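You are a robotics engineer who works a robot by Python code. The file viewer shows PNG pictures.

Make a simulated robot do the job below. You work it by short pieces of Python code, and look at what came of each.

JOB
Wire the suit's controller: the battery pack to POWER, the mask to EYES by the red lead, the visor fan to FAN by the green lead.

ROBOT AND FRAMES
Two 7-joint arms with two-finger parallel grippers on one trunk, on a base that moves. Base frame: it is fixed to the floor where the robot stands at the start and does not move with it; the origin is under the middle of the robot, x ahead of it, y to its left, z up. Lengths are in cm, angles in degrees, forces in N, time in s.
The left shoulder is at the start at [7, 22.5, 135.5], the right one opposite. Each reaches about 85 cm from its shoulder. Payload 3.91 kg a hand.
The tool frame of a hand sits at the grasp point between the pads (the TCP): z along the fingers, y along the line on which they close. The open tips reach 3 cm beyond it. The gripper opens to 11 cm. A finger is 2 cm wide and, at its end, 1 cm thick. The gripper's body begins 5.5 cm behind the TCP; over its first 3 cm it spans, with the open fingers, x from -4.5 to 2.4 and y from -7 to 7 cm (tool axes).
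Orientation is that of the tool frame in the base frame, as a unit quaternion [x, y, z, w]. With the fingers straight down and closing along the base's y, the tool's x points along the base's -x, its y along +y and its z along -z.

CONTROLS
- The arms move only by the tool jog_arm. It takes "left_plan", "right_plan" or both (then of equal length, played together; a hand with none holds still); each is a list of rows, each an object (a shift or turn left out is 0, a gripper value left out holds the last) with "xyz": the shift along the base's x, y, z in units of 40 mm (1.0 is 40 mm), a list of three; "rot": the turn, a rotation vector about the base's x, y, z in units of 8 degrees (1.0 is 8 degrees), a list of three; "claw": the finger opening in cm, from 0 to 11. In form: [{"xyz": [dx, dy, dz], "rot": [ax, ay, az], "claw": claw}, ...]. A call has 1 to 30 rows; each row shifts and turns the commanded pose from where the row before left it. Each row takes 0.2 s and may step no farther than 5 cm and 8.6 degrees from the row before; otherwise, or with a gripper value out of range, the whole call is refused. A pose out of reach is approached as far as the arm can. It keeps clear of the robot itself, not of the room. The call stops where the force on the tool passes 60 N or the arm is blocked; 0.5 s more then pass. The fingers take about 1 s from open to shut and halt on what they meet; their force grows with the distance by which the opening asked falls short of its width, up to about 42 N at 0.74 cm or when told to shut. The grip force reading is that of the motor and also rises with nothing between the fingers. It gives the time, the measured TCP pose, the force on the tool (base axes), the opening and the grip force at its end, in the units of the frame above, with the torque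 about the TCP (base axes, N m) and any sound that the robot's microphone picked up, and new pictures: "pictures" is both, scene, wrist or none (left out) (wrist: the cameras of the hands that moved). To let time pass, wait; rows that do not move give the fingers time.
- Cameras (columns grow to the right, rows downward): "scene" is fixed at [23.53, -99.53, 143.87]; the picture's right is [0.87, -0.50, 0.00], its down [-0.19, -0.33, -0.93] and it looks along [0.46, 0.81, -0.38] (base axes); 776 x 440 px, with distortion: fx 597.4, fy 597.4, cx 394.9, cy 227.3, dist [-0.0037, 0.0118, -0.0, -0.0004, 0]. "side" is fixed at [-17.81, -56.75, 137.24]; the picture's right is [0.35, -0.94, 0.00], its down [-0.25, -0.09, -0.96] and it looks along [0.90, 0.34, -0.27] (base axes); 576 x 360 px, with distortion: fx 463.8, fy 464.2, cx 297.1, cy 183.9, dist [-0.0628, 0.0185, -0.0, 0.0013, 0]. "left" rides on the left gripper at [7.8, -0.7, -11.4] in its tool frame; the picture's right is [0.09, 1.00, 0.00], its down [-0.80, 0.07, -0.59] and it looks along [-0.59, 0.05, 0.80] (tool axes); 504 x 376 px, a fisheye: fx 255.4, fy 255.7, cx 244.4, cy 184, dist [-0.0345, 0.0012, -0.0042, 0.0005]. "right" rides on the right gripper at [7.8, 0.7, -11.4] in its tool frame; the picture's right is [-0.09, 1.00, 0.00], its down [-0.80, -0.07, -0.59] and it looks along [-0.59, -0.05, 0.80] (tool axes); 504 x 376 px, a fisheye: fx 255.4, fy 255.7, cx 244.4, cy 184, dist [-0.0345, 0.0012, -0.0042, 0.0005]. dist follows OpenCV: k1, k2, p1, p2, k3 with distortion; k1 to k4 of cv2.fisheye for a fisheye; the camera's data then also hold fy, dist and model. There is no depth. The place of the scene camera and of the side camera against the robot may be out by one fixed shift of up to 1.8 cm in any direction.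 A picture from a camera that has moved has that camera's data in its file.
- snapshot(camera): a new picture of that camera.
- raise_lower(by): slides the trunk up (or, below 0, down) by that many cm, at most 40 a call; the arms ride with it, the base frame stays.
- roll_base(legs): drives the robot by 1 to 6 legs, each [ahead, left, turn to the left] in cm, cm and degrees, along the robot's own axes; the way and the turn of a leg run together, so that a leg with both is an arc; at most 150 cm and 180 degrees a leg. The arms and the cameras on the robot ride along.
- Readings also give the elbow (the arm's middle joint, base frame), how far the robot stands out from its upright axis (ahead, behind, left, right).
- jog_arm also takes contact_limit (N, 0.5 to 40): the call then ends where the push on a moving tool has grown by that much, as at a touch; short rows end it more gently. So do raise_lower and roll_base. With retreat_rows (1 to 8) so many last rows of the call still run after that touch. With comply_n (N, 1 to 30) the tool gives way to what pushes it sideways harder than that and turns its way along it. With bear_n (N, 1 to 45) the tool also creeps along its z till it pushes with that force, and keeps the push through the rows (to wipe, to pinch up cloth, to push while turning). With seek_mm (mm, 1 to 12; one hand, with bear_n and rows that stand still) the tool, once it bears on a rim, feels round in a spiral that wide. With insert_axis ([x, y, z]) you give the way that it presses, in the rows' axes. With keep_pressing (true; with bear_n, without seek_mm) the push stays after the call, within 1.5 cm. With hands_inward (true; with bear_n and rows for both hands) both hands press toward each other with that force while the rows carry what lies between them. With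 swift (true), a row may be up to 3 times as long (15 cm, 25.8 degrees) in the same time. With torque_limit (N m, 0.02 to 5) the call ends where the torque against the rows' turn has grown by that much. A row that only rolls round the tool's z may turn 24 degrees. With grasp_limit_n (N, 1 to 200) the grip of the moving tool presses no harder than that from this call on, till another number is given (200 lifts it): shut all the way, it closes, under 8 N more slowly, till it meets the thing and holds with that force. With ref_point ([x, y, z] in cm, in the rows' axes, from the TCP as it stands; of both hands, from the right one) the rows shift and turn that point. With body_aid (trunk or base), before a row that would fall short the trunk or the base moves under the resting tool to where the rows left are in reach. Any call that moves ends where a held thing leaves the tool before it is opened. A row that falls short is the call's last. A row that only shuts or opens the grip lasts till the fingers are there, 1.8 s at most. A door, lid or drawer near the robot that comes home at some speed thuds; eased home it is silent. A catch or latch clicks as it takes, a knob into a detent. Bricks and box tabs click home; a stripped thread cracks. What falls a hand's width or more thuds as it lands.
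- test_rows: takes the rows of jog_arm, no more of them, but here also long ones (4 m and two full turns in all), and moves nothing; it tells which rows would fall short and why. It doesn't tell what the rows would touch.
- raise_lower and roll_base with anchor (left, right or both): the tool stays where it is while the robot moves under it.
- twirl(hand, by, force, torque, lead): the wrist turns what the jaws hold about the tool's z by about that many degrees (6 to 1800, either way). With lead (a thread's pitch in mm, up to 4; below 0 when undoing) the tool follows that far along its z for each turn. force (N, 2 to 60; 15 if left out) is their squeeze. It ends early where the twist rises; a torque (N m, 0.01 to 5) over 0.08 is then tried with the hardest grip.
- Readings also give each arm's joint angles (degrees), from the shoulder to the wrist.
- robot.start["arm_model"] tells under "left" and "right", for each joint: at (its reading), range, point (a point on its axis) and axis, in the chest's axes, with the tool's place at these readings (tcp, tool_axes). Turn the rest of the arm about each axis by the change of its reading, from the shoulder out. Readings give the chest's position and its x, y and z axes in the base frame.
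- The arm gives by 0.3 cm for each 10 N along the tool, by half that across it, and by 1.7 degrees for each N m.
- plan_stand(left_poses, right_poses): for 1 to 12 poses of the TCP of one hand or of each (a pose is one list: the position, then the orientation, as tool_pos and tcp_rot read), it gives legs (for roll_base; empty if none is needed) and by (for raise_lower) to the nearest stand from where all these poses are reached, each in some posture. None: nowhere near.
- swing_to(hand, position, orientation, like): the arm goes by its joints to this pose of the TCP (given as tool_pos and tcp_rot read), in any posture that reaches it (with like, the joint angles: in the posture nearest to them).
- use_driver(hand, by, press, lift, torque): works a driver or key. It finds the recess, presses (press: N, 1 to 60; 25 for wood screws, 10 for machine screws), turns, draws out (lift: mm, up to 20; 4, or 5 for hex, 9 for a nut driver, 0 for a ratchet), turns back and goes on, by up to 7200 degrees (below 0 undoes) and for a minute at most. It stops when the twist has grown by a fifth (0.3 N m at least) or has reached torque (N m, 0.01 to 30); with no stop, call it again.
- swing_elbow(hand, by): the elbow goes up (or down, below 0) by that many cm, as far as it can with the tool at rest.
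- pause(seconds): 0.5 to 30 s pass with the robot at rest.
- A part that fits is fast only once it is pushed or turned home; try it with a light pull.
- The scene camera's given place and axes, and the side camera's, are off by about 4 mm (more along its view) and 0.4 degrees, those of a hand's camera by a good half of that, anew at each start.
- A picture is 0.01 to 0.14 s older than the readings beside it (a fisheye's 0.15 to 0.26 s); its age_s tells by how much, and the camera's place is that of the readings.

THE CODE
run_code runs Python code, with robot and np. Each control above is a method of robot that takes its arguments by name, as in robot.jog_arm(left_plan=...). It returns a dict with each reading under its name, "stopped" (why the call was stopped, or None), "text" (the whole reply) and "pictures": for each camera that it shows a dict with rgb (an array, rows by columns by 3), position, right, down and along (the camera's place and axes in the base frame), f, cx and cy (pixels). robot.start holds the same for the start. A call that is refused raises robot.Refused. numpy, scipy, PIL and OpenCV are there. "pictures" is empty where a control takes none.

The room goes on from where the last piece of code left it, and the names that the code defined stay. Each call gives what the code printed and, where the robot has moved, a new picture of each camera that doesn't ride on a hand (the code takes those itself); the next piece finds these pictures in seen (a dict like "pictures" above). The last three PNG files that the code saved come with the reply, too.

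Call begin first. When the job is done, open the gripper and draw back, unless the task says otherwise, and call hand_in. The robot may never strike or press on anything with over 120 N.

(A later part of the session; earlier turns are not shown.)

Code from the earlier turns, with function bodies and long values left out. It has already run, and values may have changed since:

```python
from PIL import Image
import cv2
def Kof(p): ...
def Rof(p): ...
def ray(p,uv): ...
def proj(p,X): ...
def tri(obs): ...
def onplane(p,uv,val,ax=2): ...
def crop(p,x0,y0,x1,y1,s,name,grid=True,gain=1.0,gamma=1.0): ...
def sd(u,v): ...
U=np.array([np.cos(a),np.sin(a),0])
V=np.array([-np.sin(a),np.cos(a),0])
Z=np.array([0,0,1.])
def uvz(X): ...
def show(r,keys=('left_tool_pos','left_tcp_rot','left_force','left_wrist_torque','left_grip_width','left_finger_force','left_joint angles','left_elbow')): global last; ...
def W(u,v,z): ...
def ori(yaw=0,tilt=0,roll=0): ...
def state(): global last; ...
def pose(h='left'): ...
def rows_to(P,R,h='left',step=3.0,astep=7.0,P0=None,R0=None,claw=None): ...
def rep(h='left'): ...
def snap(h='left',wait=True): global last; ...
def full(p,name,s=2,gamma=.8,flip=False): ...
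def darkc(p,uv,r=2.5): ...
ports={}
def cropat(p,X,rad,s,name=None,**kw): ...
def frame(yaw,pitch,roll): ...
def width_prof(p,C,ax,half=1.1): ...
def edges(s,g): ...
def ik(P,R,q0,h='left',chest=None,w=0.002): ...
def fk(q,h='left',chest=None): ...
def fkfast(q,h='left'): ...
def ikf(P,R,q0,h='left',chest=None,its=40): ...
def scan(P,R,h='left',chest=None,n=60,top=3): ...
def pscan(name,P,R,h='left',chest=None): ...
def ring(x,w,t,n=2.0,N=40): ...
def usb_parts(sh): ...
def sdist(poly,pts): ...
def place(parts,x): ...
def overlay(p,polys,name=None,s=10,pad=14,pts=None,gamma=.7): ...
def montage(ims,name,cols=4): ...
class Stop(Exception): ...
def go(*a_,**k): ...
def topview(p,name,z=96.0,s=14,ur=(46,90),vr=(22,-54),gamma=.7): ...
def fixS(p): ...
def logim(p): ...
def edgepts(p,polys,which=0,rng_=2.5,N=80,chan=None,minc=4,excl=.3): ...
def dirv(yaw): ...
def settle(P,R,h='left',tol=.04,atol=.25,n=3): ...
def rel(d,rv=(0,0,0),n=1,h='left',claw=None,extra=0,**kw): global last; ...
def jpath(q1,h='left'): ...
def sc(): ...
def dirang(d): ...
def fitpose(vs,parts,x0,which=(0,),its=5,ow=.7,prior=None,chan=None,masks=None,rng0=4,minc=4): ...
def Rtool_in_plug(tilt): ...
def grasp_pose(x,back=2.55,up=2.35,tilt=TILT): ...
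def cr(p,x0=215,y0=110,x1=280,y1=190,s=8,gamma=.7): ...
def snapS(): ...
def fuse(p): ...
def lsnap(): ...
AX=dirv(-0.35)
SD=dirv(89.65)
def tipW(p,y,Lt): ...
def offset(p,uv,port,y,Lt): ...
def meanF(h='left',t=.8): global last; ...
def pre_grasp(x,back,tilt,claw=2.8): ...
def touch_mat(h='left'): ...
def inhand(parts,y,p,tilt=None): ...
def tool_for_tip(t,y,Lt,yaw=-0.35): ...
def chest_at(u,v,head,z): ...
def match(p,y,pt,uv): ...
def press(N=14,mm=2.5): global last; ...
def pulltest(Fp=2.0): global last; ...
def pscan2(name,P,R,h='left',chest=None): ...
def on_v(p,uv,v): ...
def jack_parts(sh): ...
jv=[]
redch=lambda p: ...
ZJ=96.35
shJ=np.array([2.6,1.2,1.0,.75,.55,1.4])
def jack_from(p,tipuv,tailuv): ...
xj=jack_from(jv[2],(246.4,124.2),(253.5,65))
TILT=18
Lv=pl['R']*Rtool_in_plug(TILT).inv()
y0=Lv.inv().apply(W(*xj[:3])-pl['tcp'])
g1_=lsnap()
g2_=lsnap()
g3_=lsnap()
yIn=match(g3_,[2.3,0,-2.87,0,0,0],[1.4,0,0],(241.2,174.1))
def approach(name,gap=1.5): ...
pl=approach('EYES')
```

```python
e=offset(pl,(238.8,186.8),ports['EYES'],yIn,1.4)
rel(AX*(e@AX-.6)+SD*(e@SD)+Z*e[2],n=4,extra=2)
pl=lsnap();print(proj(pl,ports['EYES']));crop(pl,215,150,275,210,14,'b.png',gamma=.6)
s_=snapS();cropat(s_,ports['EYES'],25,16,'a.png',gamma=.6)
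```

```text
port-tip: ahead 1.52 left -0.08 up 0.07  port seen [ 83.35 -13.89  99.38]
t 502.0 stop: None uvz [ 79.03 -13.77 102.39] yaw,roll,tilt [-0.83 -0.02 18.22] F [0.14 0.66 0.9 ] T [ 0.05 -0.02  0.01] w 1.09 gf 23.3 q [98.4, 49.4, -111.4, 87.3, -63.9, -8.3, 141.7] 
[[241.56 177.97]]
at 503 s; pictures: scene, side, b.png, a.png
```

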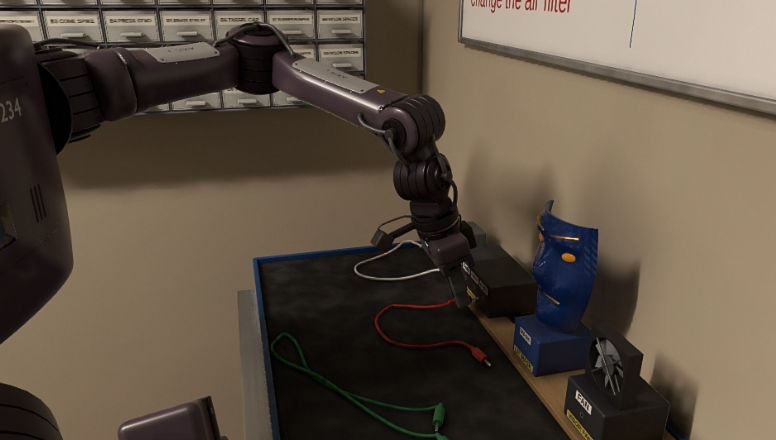

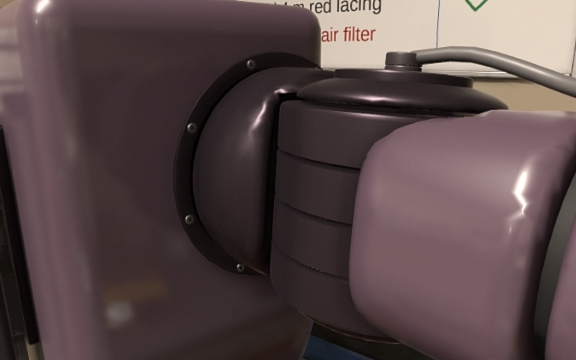

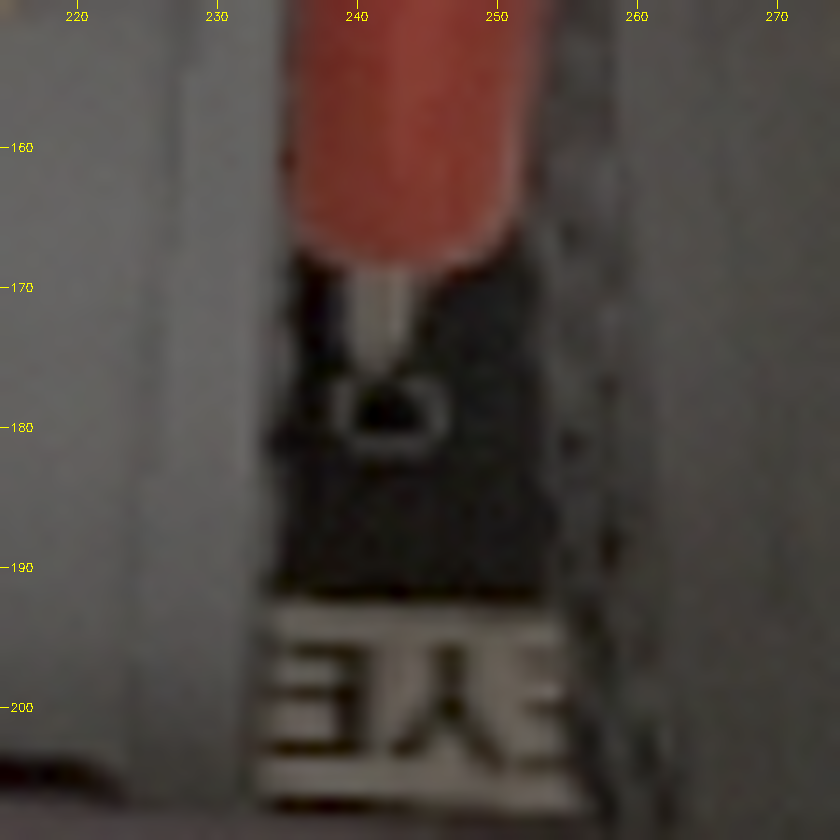

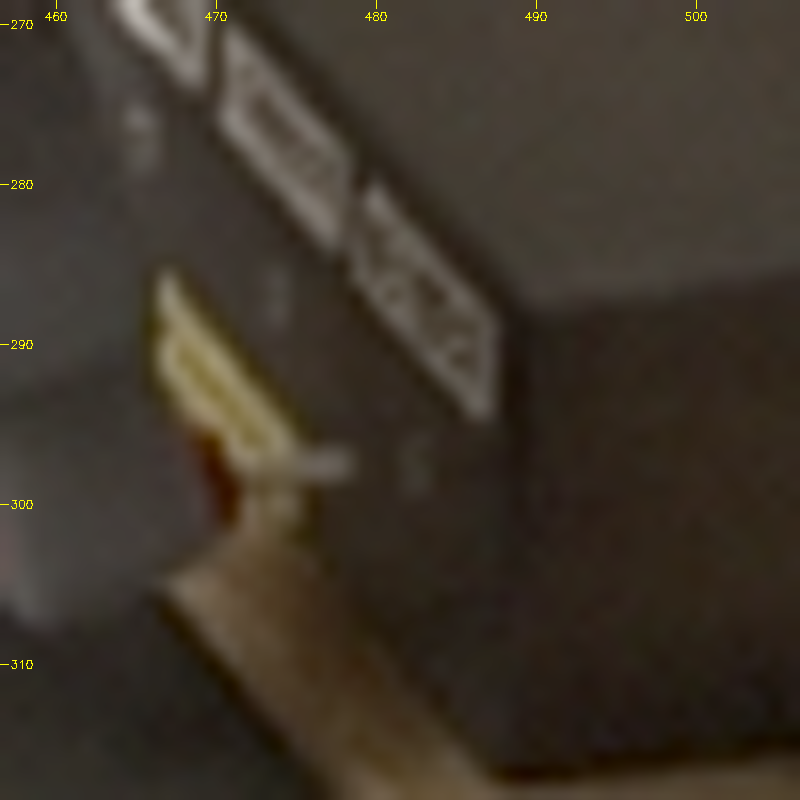

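```python
e=offset(pl,(242.3,178.7),ports['EYES'],yIn,1.4)
rel(SD*(e@SD)*.85+Z*(e[2]*.5-.02)+AX*.2,n=2,extra=2)
pl=lsnap();c1=cr(pl,220,150,265,205,12,.6)
P0=pose()[0]
r=rel(AX*1.2,n=16,contact_limit=3)
print('advance',(pose()[0]-P0)@AX,meanF())
pl=lsnap();print(proj(pl,ports['EYES']));montage([c1,cr(pl,220,150,265,205,12,.6)],'b.png')
s_=snapS();cropat(s_,ports['EYES'],25,16,'a.png',gamma=.6)
```

```text
port-tip: ahead 0.59 left 0.12 up -0.03  port seen [ 83.35 -13.75  99.47]
t 506.6 stop: None uvz [ 79.2  -13.74 102.27] yaw,roll,tilt [-0.83 -0.02 18.22] F [-0.55 -0.66 -0.2 ] T [ 0.01 -0.02  0.01] w 1.09 gf 23.3 q [98.3, 49.2, -111.4, 86.7, -63.7, -8.1, 141.3] 
t 510.5 stop: stopped in row 14 (left hand): the force on the tool changed by as much as was asked; the commanded pose now lies on the row's line, as far along as the tool got uvz [ 79.91 -13.61 102.27] yaw,roll,tilt [-0.82  0.08 18.1 ] F [-1.41 -0.15 -1.1 ] T [0.01 0.08 0.02] w 1.09 gf 23.5 q [97.9, 48.2, -111.2, 84.5, -63.6, -7.4, 140.4] 
advance 0.7117667824783462 [-1.29  0.16 -1.46]
[[239.66 171.9 ]]
at 512 s; pictures: scene, side, b.png, a.png
```

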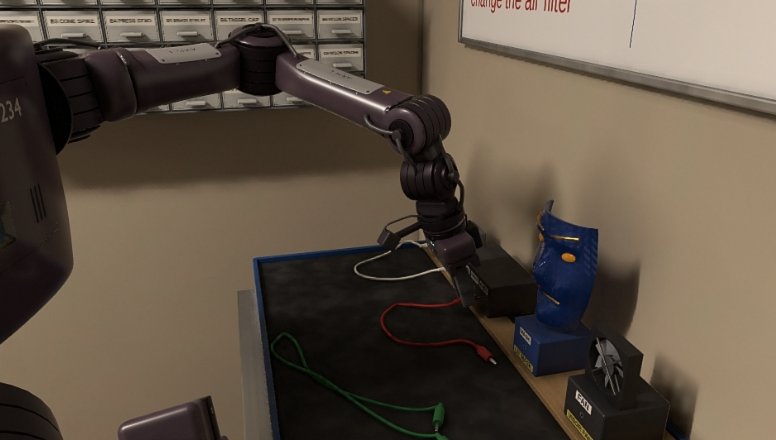

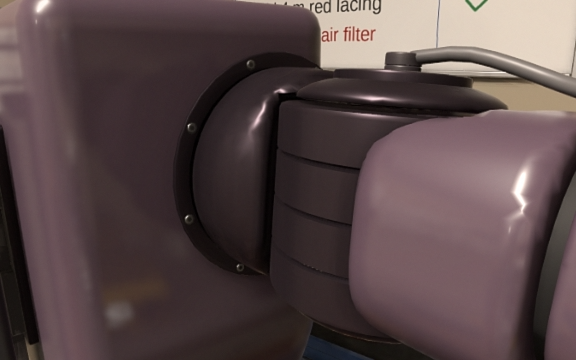

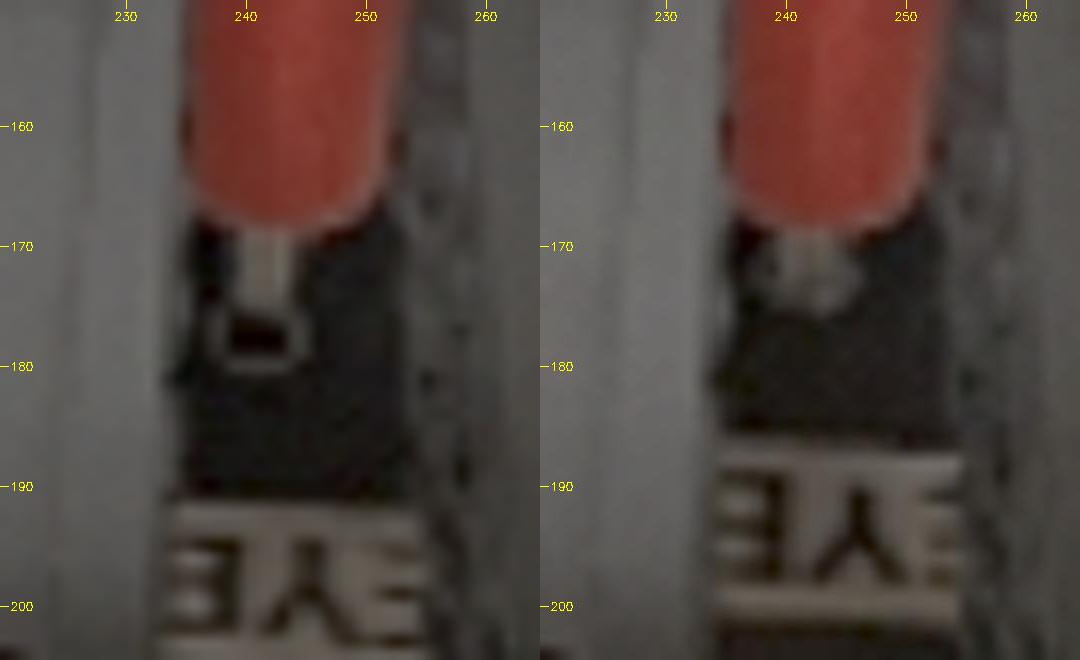

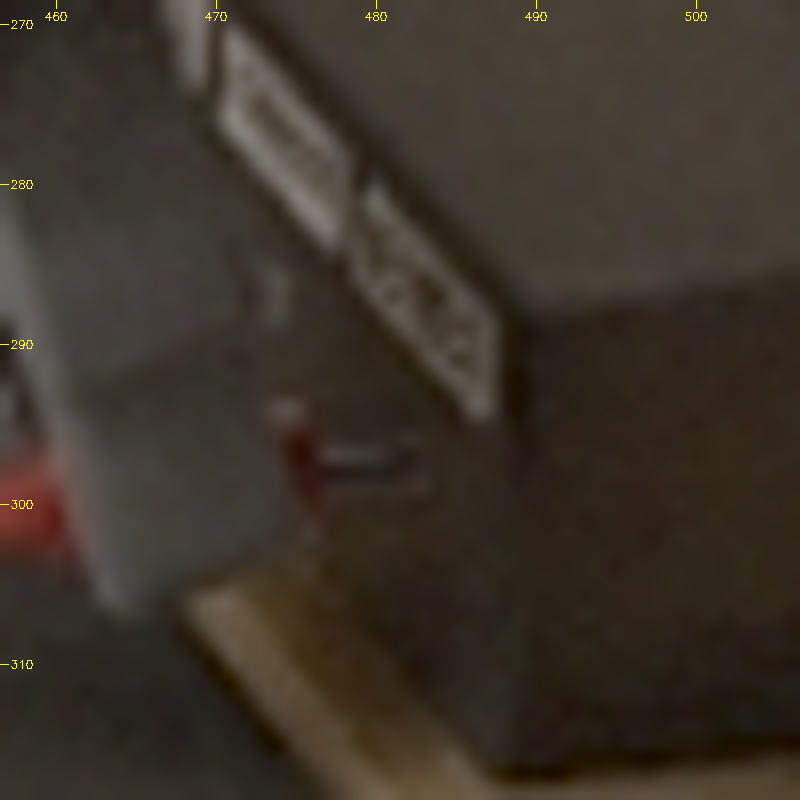

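```python
rel(-Z*.04,extra=1)
press(14,2)
pl=lsnap();print(proj(pl,ports['EYES']));crop(pl,215,135,275,205,12,'b.png',gamma=.6)
s_=snapS();cropat(s_,ports['EYES'],25,16,'a.png',gamma=.6)
```

```text
t 512.9 stop: None uvz [ 79.91 -13.61 102.27] yaw,roll,tilt [-0.82  0.08 18.1 ] F [-1.51  1.06 -1.3 ] T [-0.02  0.08  0.02] w 1.09 gf 23.2 q [97.9, 48.2, -111.2, 84.5, -63.7, -7.4, 140.4] 
t 517.6 stop: stopped in row 5 (left hand): it sank and bears again, or is held from two sides; the commanded pose is now the measured one uvz [ 81.33 -13.7  102.31] yaw,roll,tilt [-1.01 -0.8  15.65] F [-4.17 -0.24  1.  ] T [-0.01  0.06  0.05] w 1.09 gf 23.6 q [97.0, 45.7, -110.4, 78.0, -64.4, -2.9, 137.0] SOUND ['snap']
['left_mean force: [-5.63, 1.48, -1.74]', 'the left tool went since the first touch: [0.69, -0.13, 0.1]', 'heard: snap']
advance 1.42 left -0.07 up 0.04
[[242.37 161.01]]
at 519 s; pictures: scene, side, b.png, a.png
```

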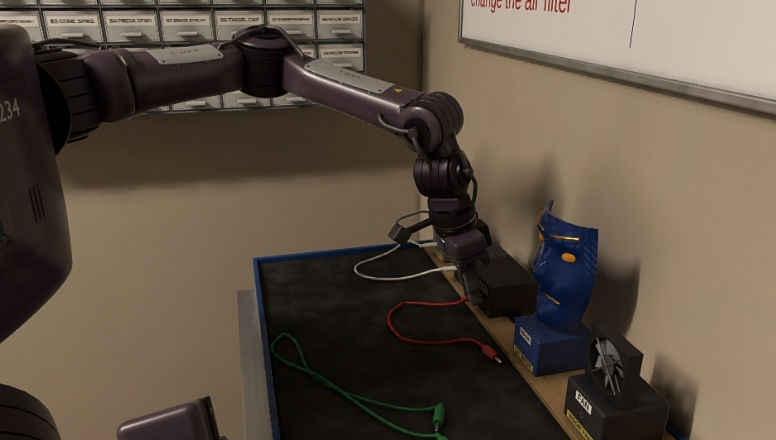

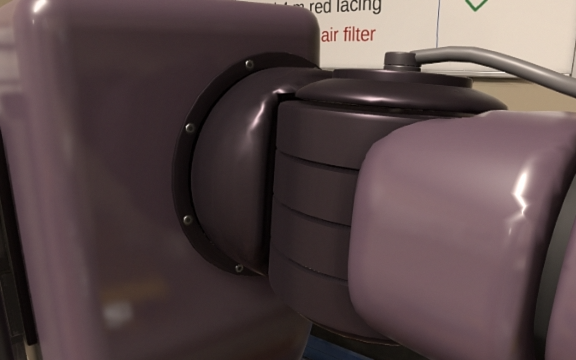

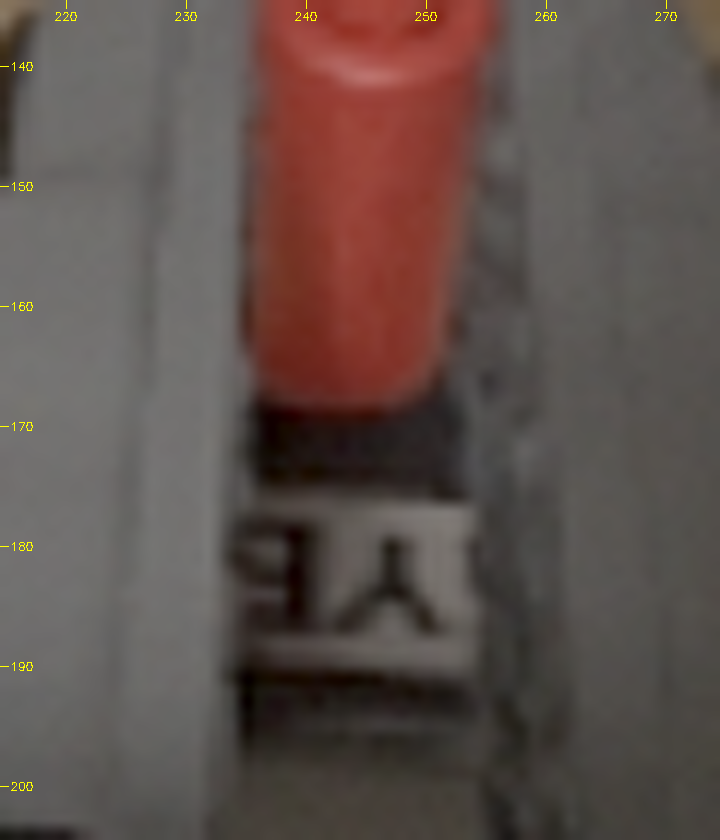

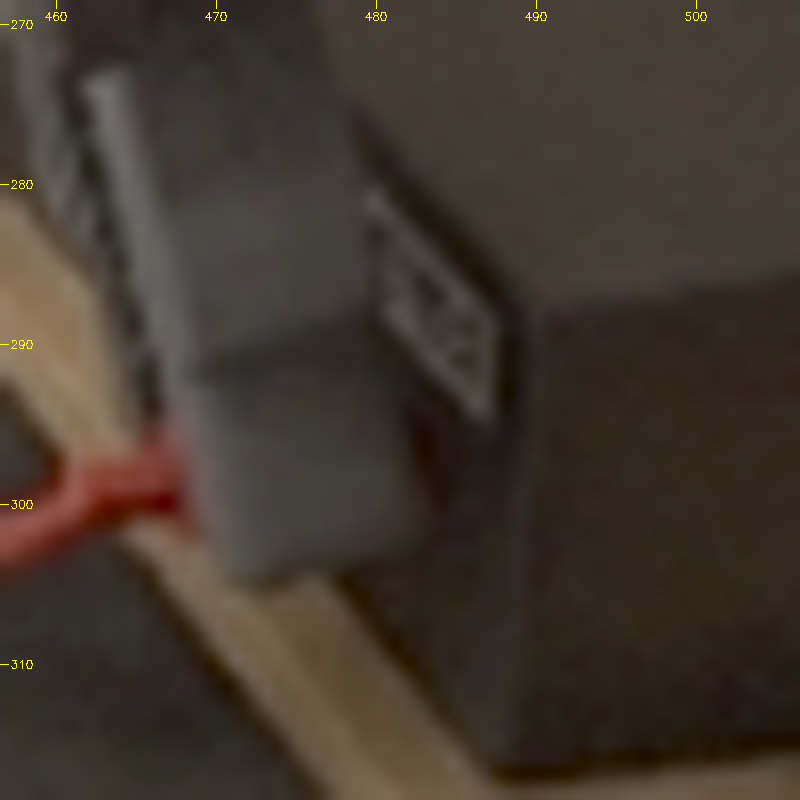

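```python
pulltest(1.8)
last=robot.jog_arm(left_plan=[{'claw':2.6}]);rep()
rel(-AX*.3+Z*.3,n=2);rel(Z*4-AX*.8,n=6)
go(W(75,-12,108),ori(-70,30),claw=9,step=2)
pm1=lsnap();full(pm1,'a.png')
```

```text
[-2.07 -0.93  0.63] moved -0.01 None
[1.6  0.16 1.78] moved -0.02 None
[2.77 0.06 2.39] moved -0.02 None
t 526.0 stop: None uvz [ 81.32 -13.69 102.3 ] yaw,roll,tilt [-1.28 -0.96 15.92] F [-1.38 -0.66  2.5 ] T [-0.02 -0.07  0.01] w 1.09 gf 23.3 q [97.0, 46.0, -110.3, 78.4, -64.2, -3.2, 136.9] 
[-2.28 -0.51  2.63]
t 527.8 stop: None uvz [ 81.43 -13.61 102.06] yaw,roll,tilt [-1.26 -0.85 15.9 ] F [-0.54  0.48  0.3 ] T [ 0.03  0.02 -0.01] w 2.59 gf 0.1 q [97.0, 45.8, -110.3, 78.0, -64.3, -3.1, 136.8] 
t 528.7 stop: None uvz [ 81.17 -13.63 102.36] yaw,roll,tilt [-1.02 -0.9  15.78] F [ 0.27 -1.07  0.3 ] T [ 0.   -0.01 -0.04] w 2.59 gf 0.0 q [97.2, 46.4, -110.1, 79.0, -64.6, -3.4, 137.2] 
t 530.2 stop: None uvz [ 80.3  -13.58 106.56] yaw,roll,tilt [-1.02 -0.9  15.78] F [ 0.07 -0.29  0.1 ] T [ 0.01 -0.02 -0.03] w 2.59 gf 0.0 q [101.2, 48.3, -107.7, 82.7, -70.3, -2.8, 138.4] 
t 533.3 stop: None uvz [ 75.   -12.12 107.86] yaw,roll,tilt [-70.4   -0.26  30.19] F [ 0.49 -0.7   0.  ] T [ 0.   -0.01 -0.03] w 9.01 gf 0.1 q [101.9, 69.4, -108.6, 94.6, -55.1, 18.0, 64.8]
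at 534 s; pictures: scene, side, a.png
```

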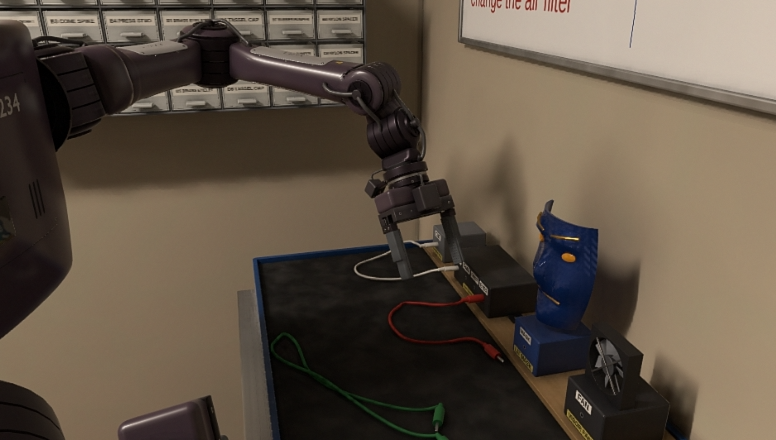

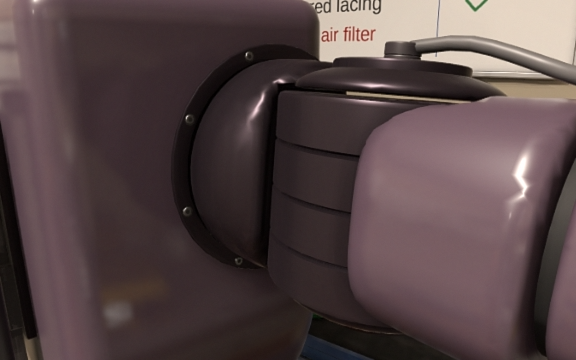

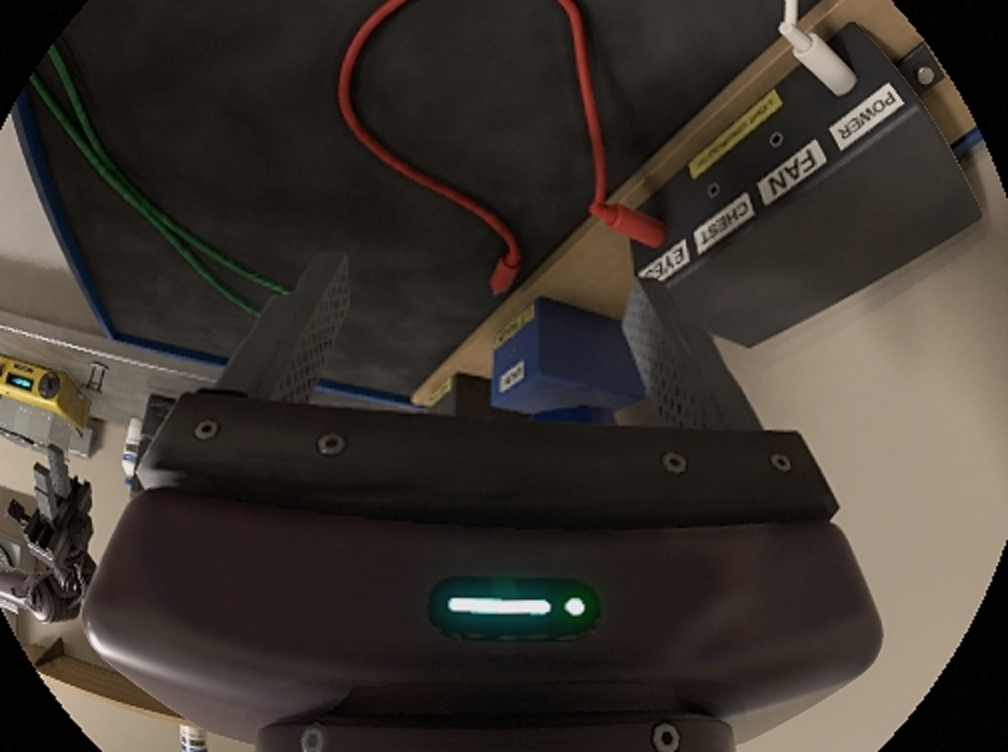

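```python
go(W(80,-10,122),ori(-90,35),claw=11,step=2)
pm2=lsnap();full(pm2,'a.png')
# view mapped on the vertical plane through the mask's middle
s=30;us=np.arange(74,95,1/s);zs=np.arange(122,94,-1/s);ZZ,UU=np.meshgrid(zs,us,indexing='ij')
uv=proj(pm2,UU.reshape(-1,1)*U-28.3*V+ZZ.reshape(-1,1)*Z).reshape(len(zs),len(us),2).astype(np.float32)
im=cv2.remap(((pm2['rgb']/255.)**.7*255).astype(np.uint8),uv[...,0],uv[...,1],cv2.INTER_CUBIC)
for u in range(76,95,2): cv2.line(im,(int((u-74)*s),0),(int((u-74)*s),im.shape[0]),(255,255,0),1);cv2.putText(im,str(u),(int((u-74)*s)+2,14),0,.45,(255,255,0))
for z in range(96,122,2): cv2.putText(im,str(z),(2,int((122-z)*s)+4),0,.45,(255,255,0))
Image.fromarray(im).save('b.png')
```

```text
t 536.0 stop: None uvz [ 80.   -10.01 122.11] yaw,roll,tilt [-89.58   0.24  34.62] F [-0.73 -0.39  0.  ] T [-0.01 -0.01  0.  ] w 10.98 gf 0.0 q [121.4, 51.6, -119.5, 63.7, -75.6, 49.6, 33.0]
at 537 s; pictures: scene, side, a.png, b.png
```

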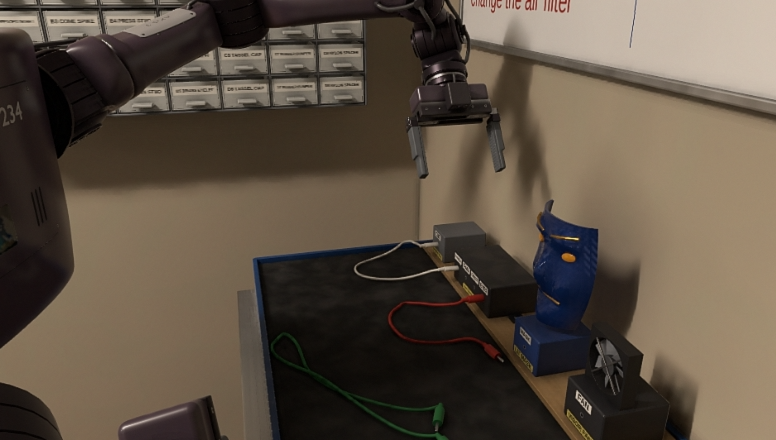

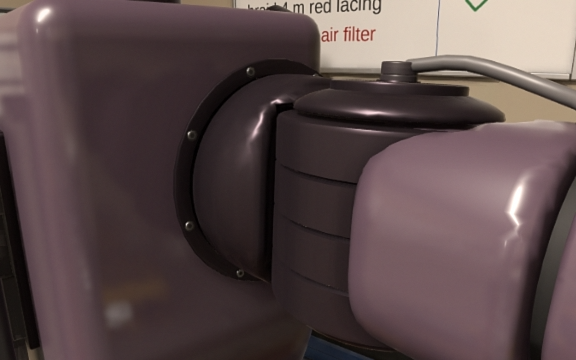

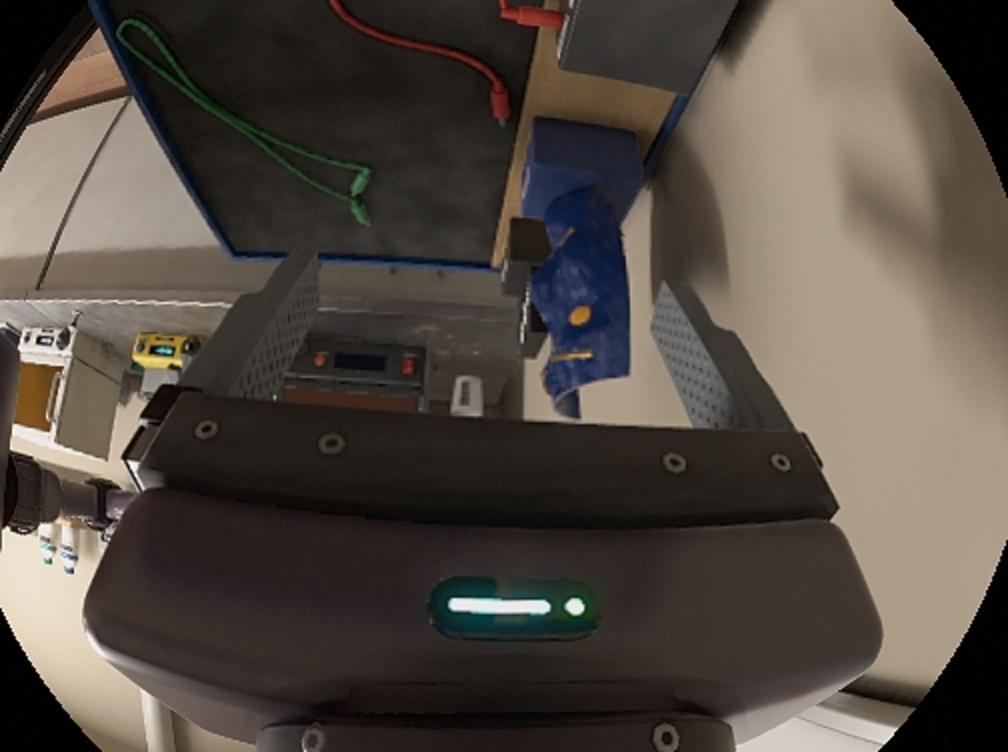

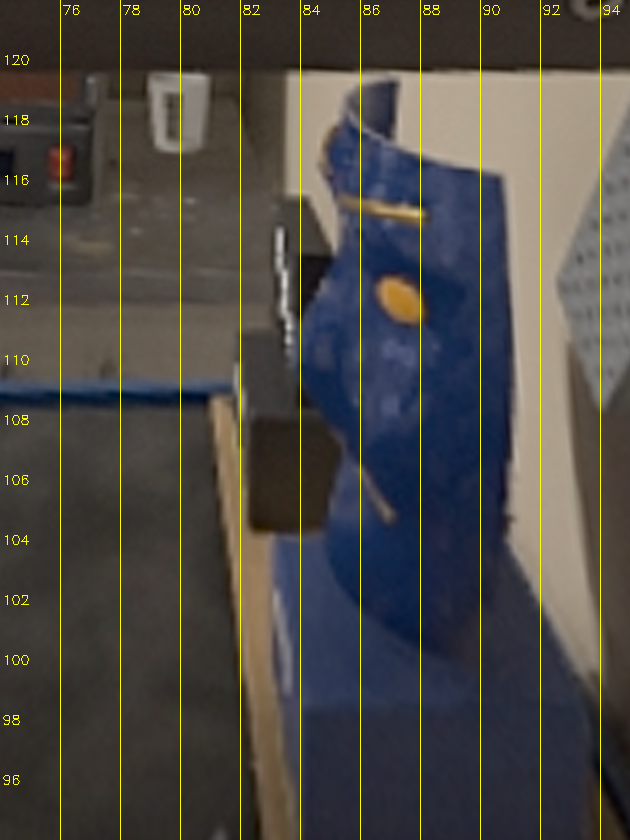

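```python
go(W(74,-19,107),ori(-20,15),claw=2.4,step=2.5)
pl=lsnap();topview(pl,'a.png',z=96.1,s=32,ur=(60,86),vr=(-5,-35));full(pl,'b.png')
```

```text
t 539.3 stop: None uvz [ 73.81 -18.91 107.05] yaw,roll,tilt [-20.08   0.07  15.38] F [ 0.46 -0.6   0.3 ] T [ 0.01 -0.02 -0.04] w 3.69 gf 0.0 q [105.7, 49.6, -110.0, 98.3, -69.3, -1.9, 133.3]
at 540 s; pictures: scene, side, a.png, b.png
```

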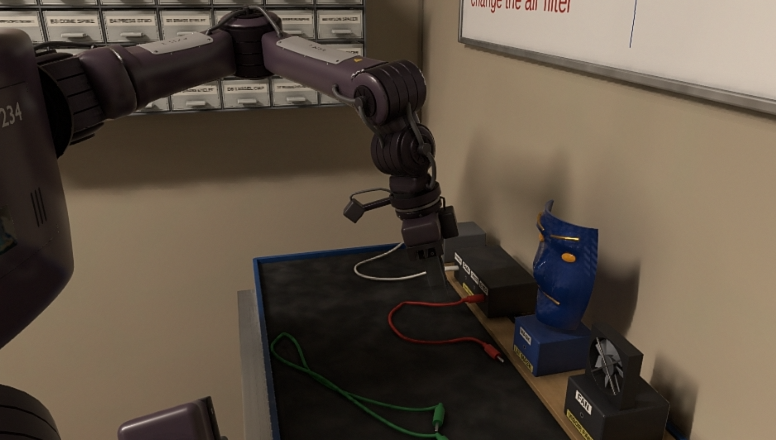

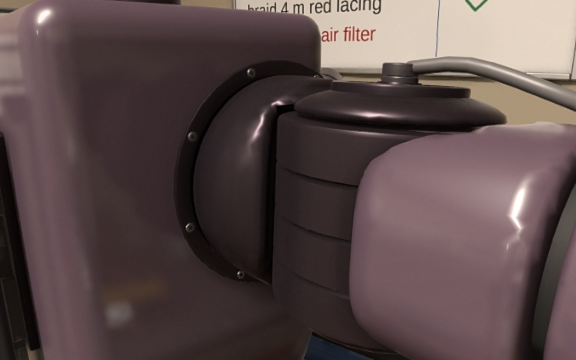

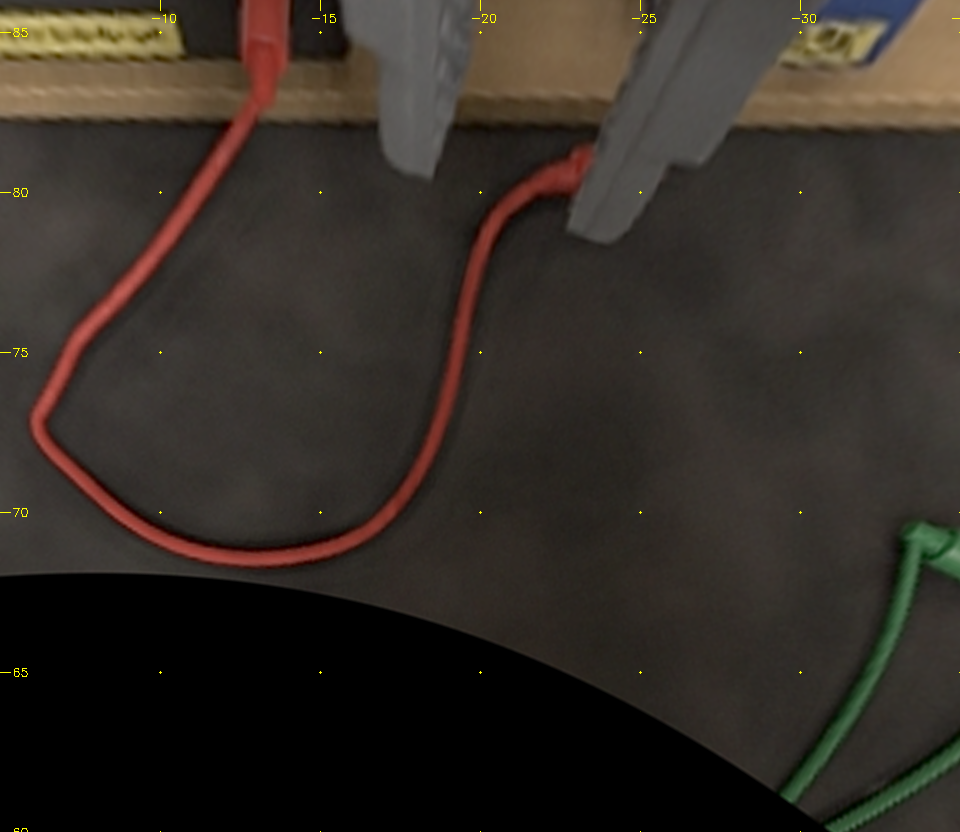

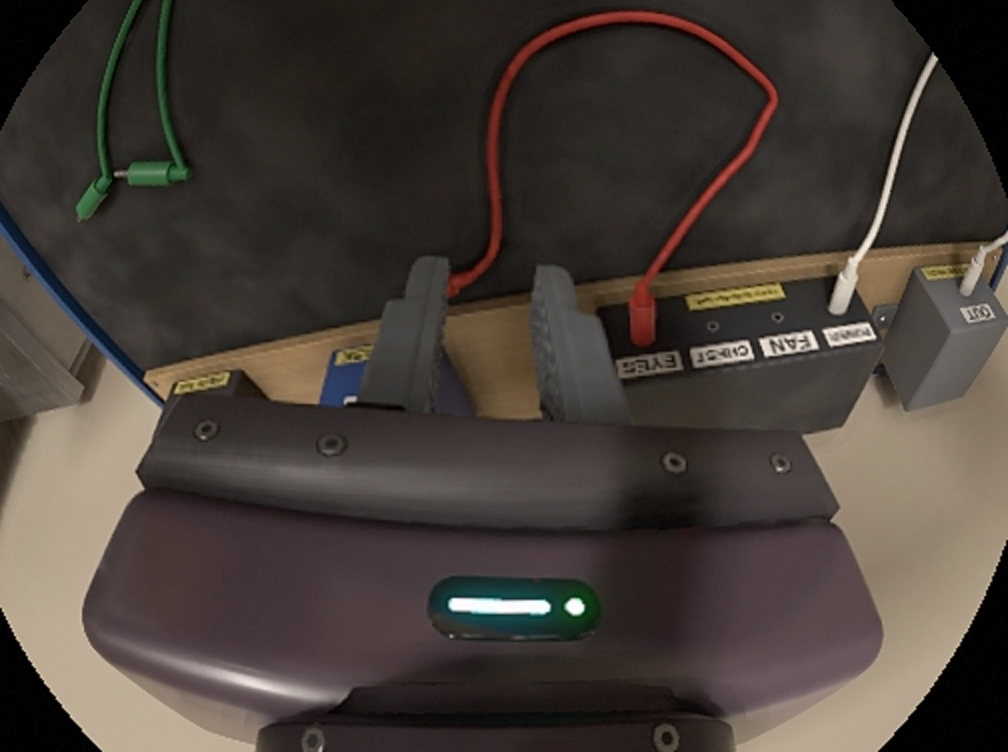

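```python
Rg=ori(-8,4)
go(W(75.7,-19.45,103),Rg,claw=2.4);go(W(75.7,-19.45,100.3),Rg,step=1.2)
touch_mat()
last=robot.jog_arm(left_plan=[{'claw':0}],grasp_limit_n=15);rep()
rel(Z*.8,n=3)
go(W(67,-20,99.8),ori(10,4),step=.6)
rel(-Z*.5,n=2)
rel([0,0,0],claw=2.2,extra=1)
rel(Z*5,n=4)
go(W(72,-23,103),ori(-40,20),claw=8)
pl=lsnap();topview(pl,'a.png',z=96.35,s=32,ur=(60,86),vr=(-5,-35));full(pl,'b.png')
```

```text
t 542.0 stop: None uvz [ 75.92 -19.29 102.92] yaw,roll,tilt [-8.1  -0.03  3.98] F [-0.07  0.29 -0.1 ] T [ 0.01 -0.01  0.  ] w 2.41 gf 0.0 q [99.8, 37.8, -111.6, 79.1, -73.2, 7.5, 138.5] 
t 543.0 stop: None uvz [ 75.62 -19.4  100.21] yaw,roll,tilt [-7.96 -0.03  3.98] F [-0.63  0.05  0.6 ] T [-0.01 -0.01  0.03] w 2.41 gf 0.1 q [96.8, 37.4, -111.9, 78.7, -70.8, 5.7, 138.8] 
t 545.8 stop: stopped in row 11 (left hand): the force on the tool changed by as much as was asked; the commanded pose now lies on the row's line, as far along as the tool got uvz [ 75.67 -19.5   99.09] yaw,roll,tilt [-7.96 -0.03  3.98] F [0.36 0.2  0.  ] T [-0.02  0.    0.01] w 2.41 gf 0.1 q [95.3, 37.0, -111.9, 77.6, -69.7, 5.1, 138.3] 
t 547.5 stop: None uvz [ 75.67 -19.54  99.1 ] yaw,roll,tilt [-7.97 -0.15  4.  ] F [-0.1  0.8  1.2] T [-0.01  0.02  0.01] w 0.32 gf 12.9 q [95.2, 37.0, -111.8, 77.5, -69.7, 5.1, 138.2] 
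t 548.4 stop: None uvz [ 75.65 -19.54  99.9 ] yaw,roll,tilt [-8.22 -0.25  4.02] F [ 0.49 -0.7  -0.4 ] T [0.   0.   0.01] w 0.32 gf 13.1 q [95.9, 37.4, -111.4, 78.2, -70.5, 5.2, 138.3] 
t 551.8 stop: None uvz [ 66.88 -19.99  99.78] yaw,roll,tilt [9.96 0.49 3.88] F [0.09 0.85 0.7 ] T [ 0.   -0.01  0.02] w 0.32 gf 13.1 q [95.0, 44.3, -107.8, 99.5, -74.9, -2.9, 169.8] 
t 552.5 stop: None uvz [ 66.96 -20.    99.34] yaw,roll,tilt [9.96 0.49 3.88] F [-0.34 -0.7  -0.4 ] T [ 0.02 -0.01  0.01] w 0.32 gf 12.9 q [94.4, 44.2, -107.9, 99.2, -74.4, -3.3, 169.6] 
t 553.5 stop: None uvz [ 66.94 -20.01  99.43] yaw,roll,tilt [9.96 0.49 3.88] F [ 0.29  0.9  -1.2 ] T [-0.02 -0.01  0.  ] w 2.25 gf 0.0 q [94.4, 44.2, -107.9, 99.3, -74.4, -3.3, 169.7] 
t 554.8 stop: None uvz [ 66.93 -20.02 104.15] yaw,roll,tilt [9.96 0.49 3.88] F [-1.19  0.63 -0.3 ] T [-0.01 -0.01 -0.02] w 2.25 gf 0.0 q [101.7, 44.8, -108.2, 102.1, -78.3, 2.0, 171.6] 
t 556.9 stop: None uvz [ 71.95 -22.95 103.  ] yaw,roll,tilt [-40.2   -0.69  20.05] F [0.44 0.32 1.  ] T [-0.01 -0.    0.01] w 7.95 gf 0.0 q [104.3, 49.1, -116.8, 102.5, -54.4, -3.1, 117.6]
at 557 s; pictures: scene, side, a.png, b.png
```

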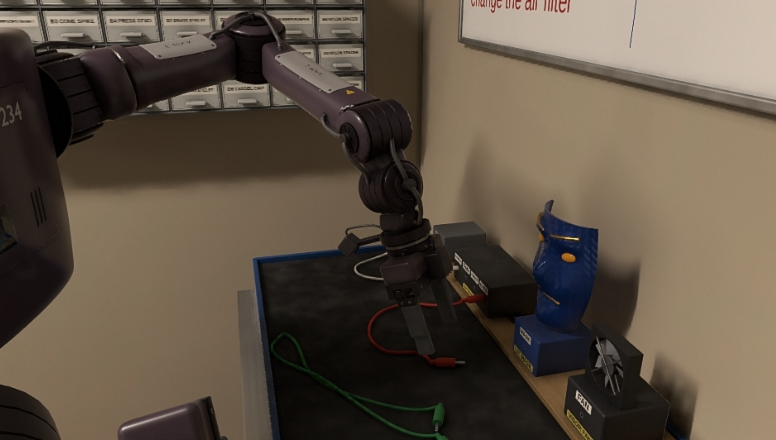

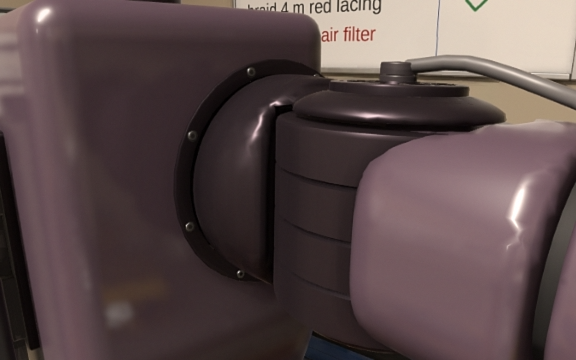

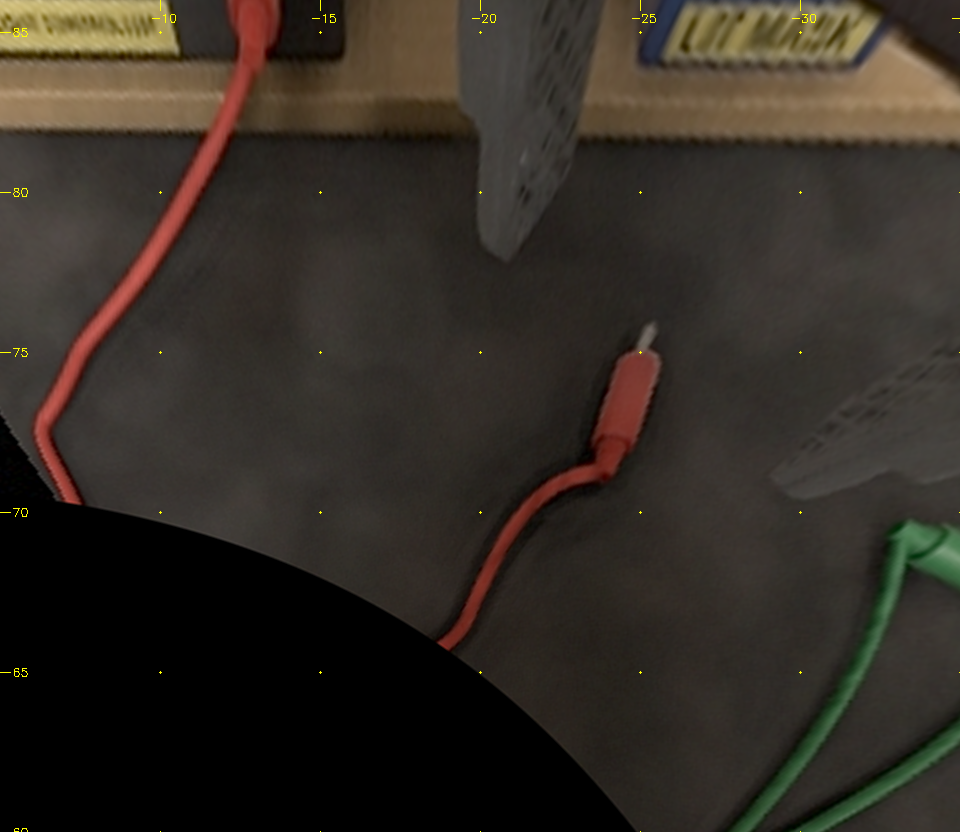

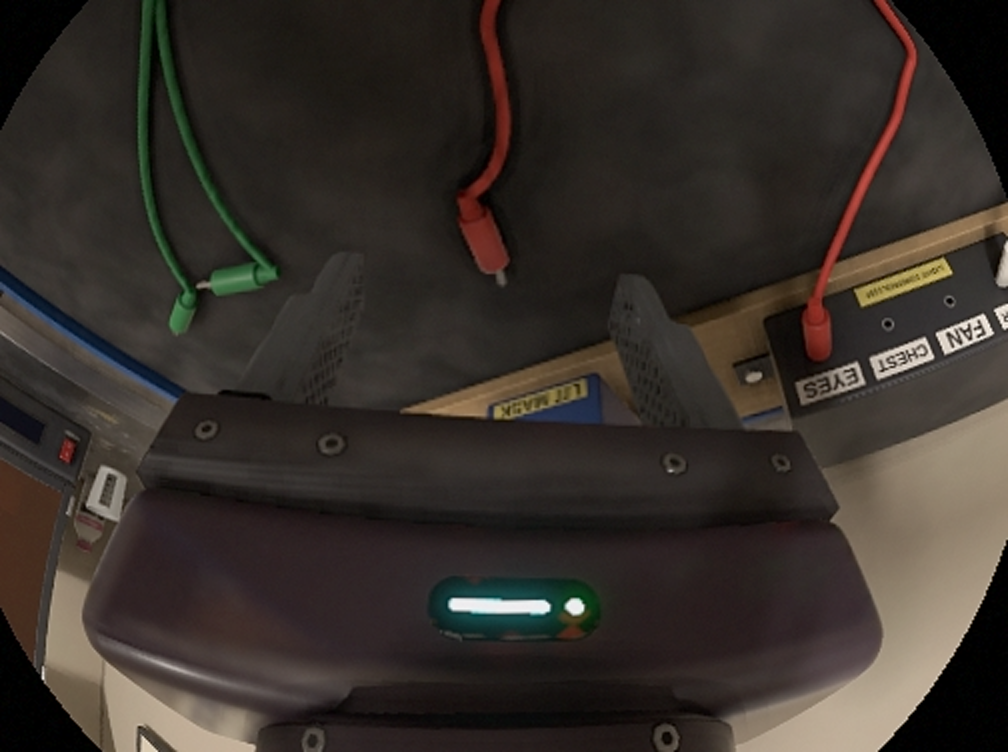

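```python
xj=jack_from(pl,(251,142.3),(233,99.5));print(xj)
TILT=24
G,Rg=pre_grasp(xj,2.62,TILT,claw=2.6)
pl=lsnap()
overlay(pl,[proj(pl,q) for q in place(jack_parts(shJ),xj)],'a.png',s=9,pad=28)
```

```text
len 4.707053052352523
[ 74.69 -24.98  96.35 -18.41   0.     0.  ]
t 558.7 stop: None uvz [ 72.31 -24.36 103.19] yaw,roll,tilt [-18.15   0.39  24.05] F [ 0.7  -0.34  0.1 ] T [ 0.02 -0.    0.  ] w 6.47 gf 0.1 q [101.6, 44.6, -113.3, 104.2, -59.7, -15.7, 143.9] 
t 560.0 stop: None uvz [ 72.21 -24.05 100.55] yaw,roll,tilt [-18.38  -0.17  23.63] F [-0.49  0.29  0.9 ] T [-0.01 -0.01  0.02] w 4.34 gf 0.0 q [98.3, 44.7, -114.8, 102.8, -55.5, -17.3, 141.8]
at 561 s; pictures: scene, side, a.png
```

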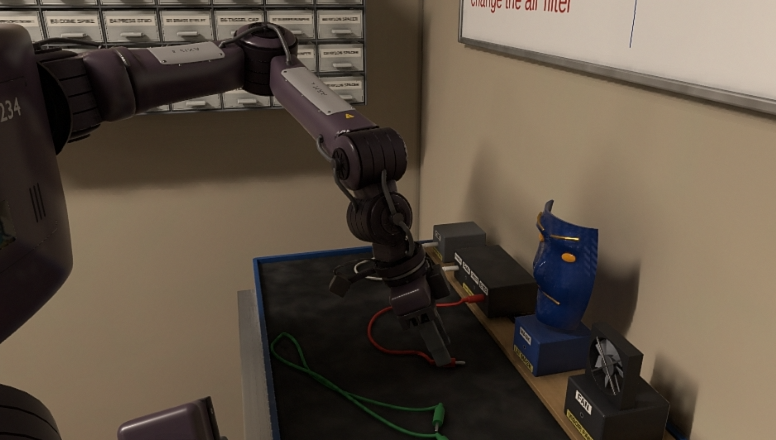

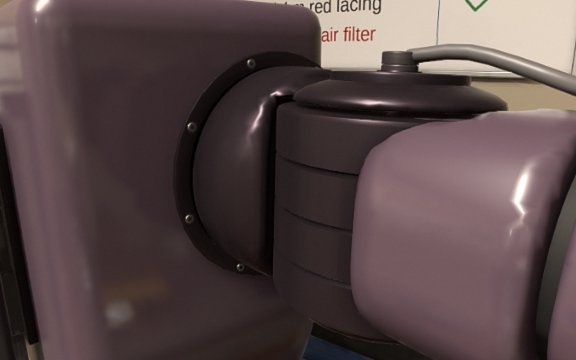

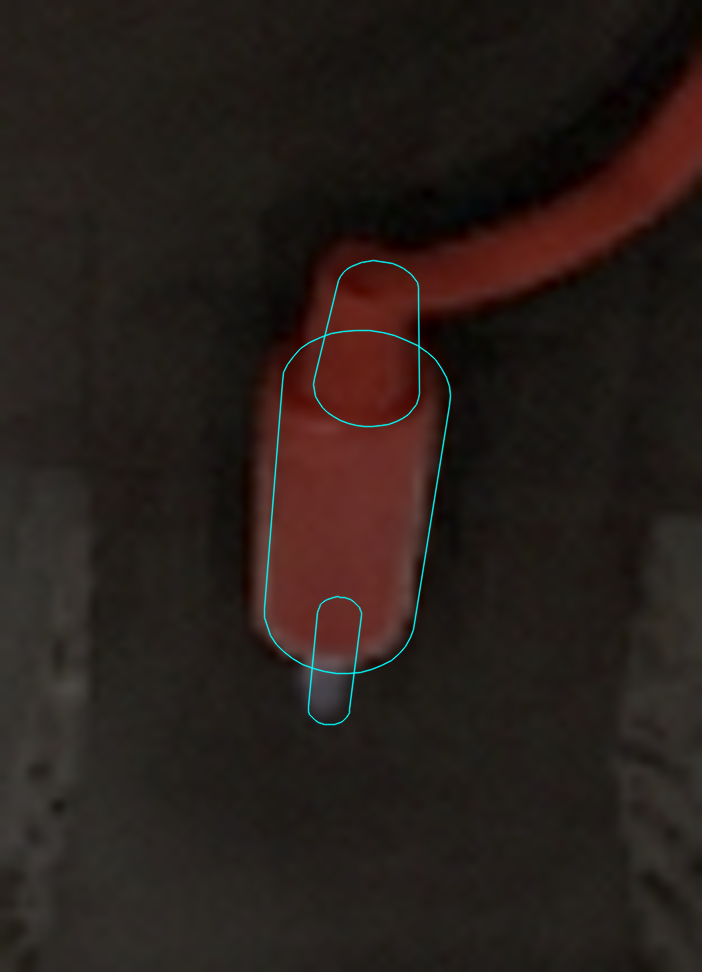

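```python
def grip_jack(force=26):
    global last
    touch_mat();print(meanF())
    p0=lsnap()
    last=robot.jog_arm(left_plan=[{'claw':1.7}])
    last=robot.jog_arm(left_plan=[{'claw':0}],grasp_limit_n=7);rep()
    rel(Z*.45,n=3,extra=2);p1_=lsnap()
    last=robot.jog_arm(left_plan=[{'claw':0},{},{}],grasp_limit_n=force);print(meanF(t=3));p2_=lsnap();rep()
    y=match(p2_,[2.5,0,ZJ-p0['tcp'][2],0,0,0],[1.4,0,0],(241.2,174))
    montage([cr(p0,y0=105,y1=195),cr(p1_,y0=105,y1=195),cr(p2_,y0=105,y1=195)],'a.png')
    return p2_,y
last=robot.jog_arm(left_plan=[{'claw':2.6}],grasp_limit_n=200)
rel(-dirv(xj[3])*.12-dirv(xj[3]+90)*.25,rv=Z*1.5,n=1,extra=2)
g3_,y_=grip_jack();print(y_)
```

```text
t 562.1 stop: None uvz [ 71.96 -24.26 100.54] yaw,roll,tilt [-16.83   0.16  23.79] F [ 0.07  0.12 -0.5 ] T [-0.   -0.02  0.01] w 2.53 gf 0.1 q [98.0, 43.9, -114.4, 103.0, -56.6, -18.4, 144.2] 
t 565.1 stop: stopped in row 12 (left hand): the force on the tool changed by as much as was asked; the commanded pose now lies on the row's line, as far along as the tool got uvz [ 71.98 -24.28  99.09] yaw,roll,tilt [-16.86   0.02  23.71] F [ 0.27 -0.24  0.2 ] T [-0.01 -0.01  0.  ] w 2.53 gf 0.0 q [96.1, 43.5, -114.7, 101.9, -55.0, -19.4, 143.2] 
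[-0.21 -0.18  0.16]
t 567.9 stop: None uvz [ 71.86 -24.29  99.17] yaw,roll,tilt [-16.84  -0.26  24.04] F [-0.89 -0.54  1.6 ] T [-0.01  0.01 -0.02] w 1.09 gf 15.8 q [96.0, 43.7, -114.6, 102.1, -54.7, -19.7, 143.2] 
t 568.9 stop: None uvz [ 71.88 -24.18  99.6 ] yaw,roll,tilt [-16.79  -0.18  23.88] F [ 0.05 -0.61  0.1 ] T [-0.    0.05 -0.03] w 1.09 gf 15.0 q [96.4, 43.9, -114.2, 102.5, -55.5, -19.4, 143.4] 
[ 0.01 -0.06 -0.03]
t 574.0 stop: None uvz [ 71.91 -24.31  99.61] yaw,roll,tilt [-16.87   0.15  24.16] F [ 0.8  -0.31 -0.4 ] T [ 0.01 -0.02 -0.03] w 1.07 gf 23.0 q [96.3, 43.8, -114.2, 102.4, -55.5, -19.6, 143.4] 
[ 3.04  0.03 -2.76  0.    0.    0.  ]
at 574 s; pictures: scene, side, a.png
```

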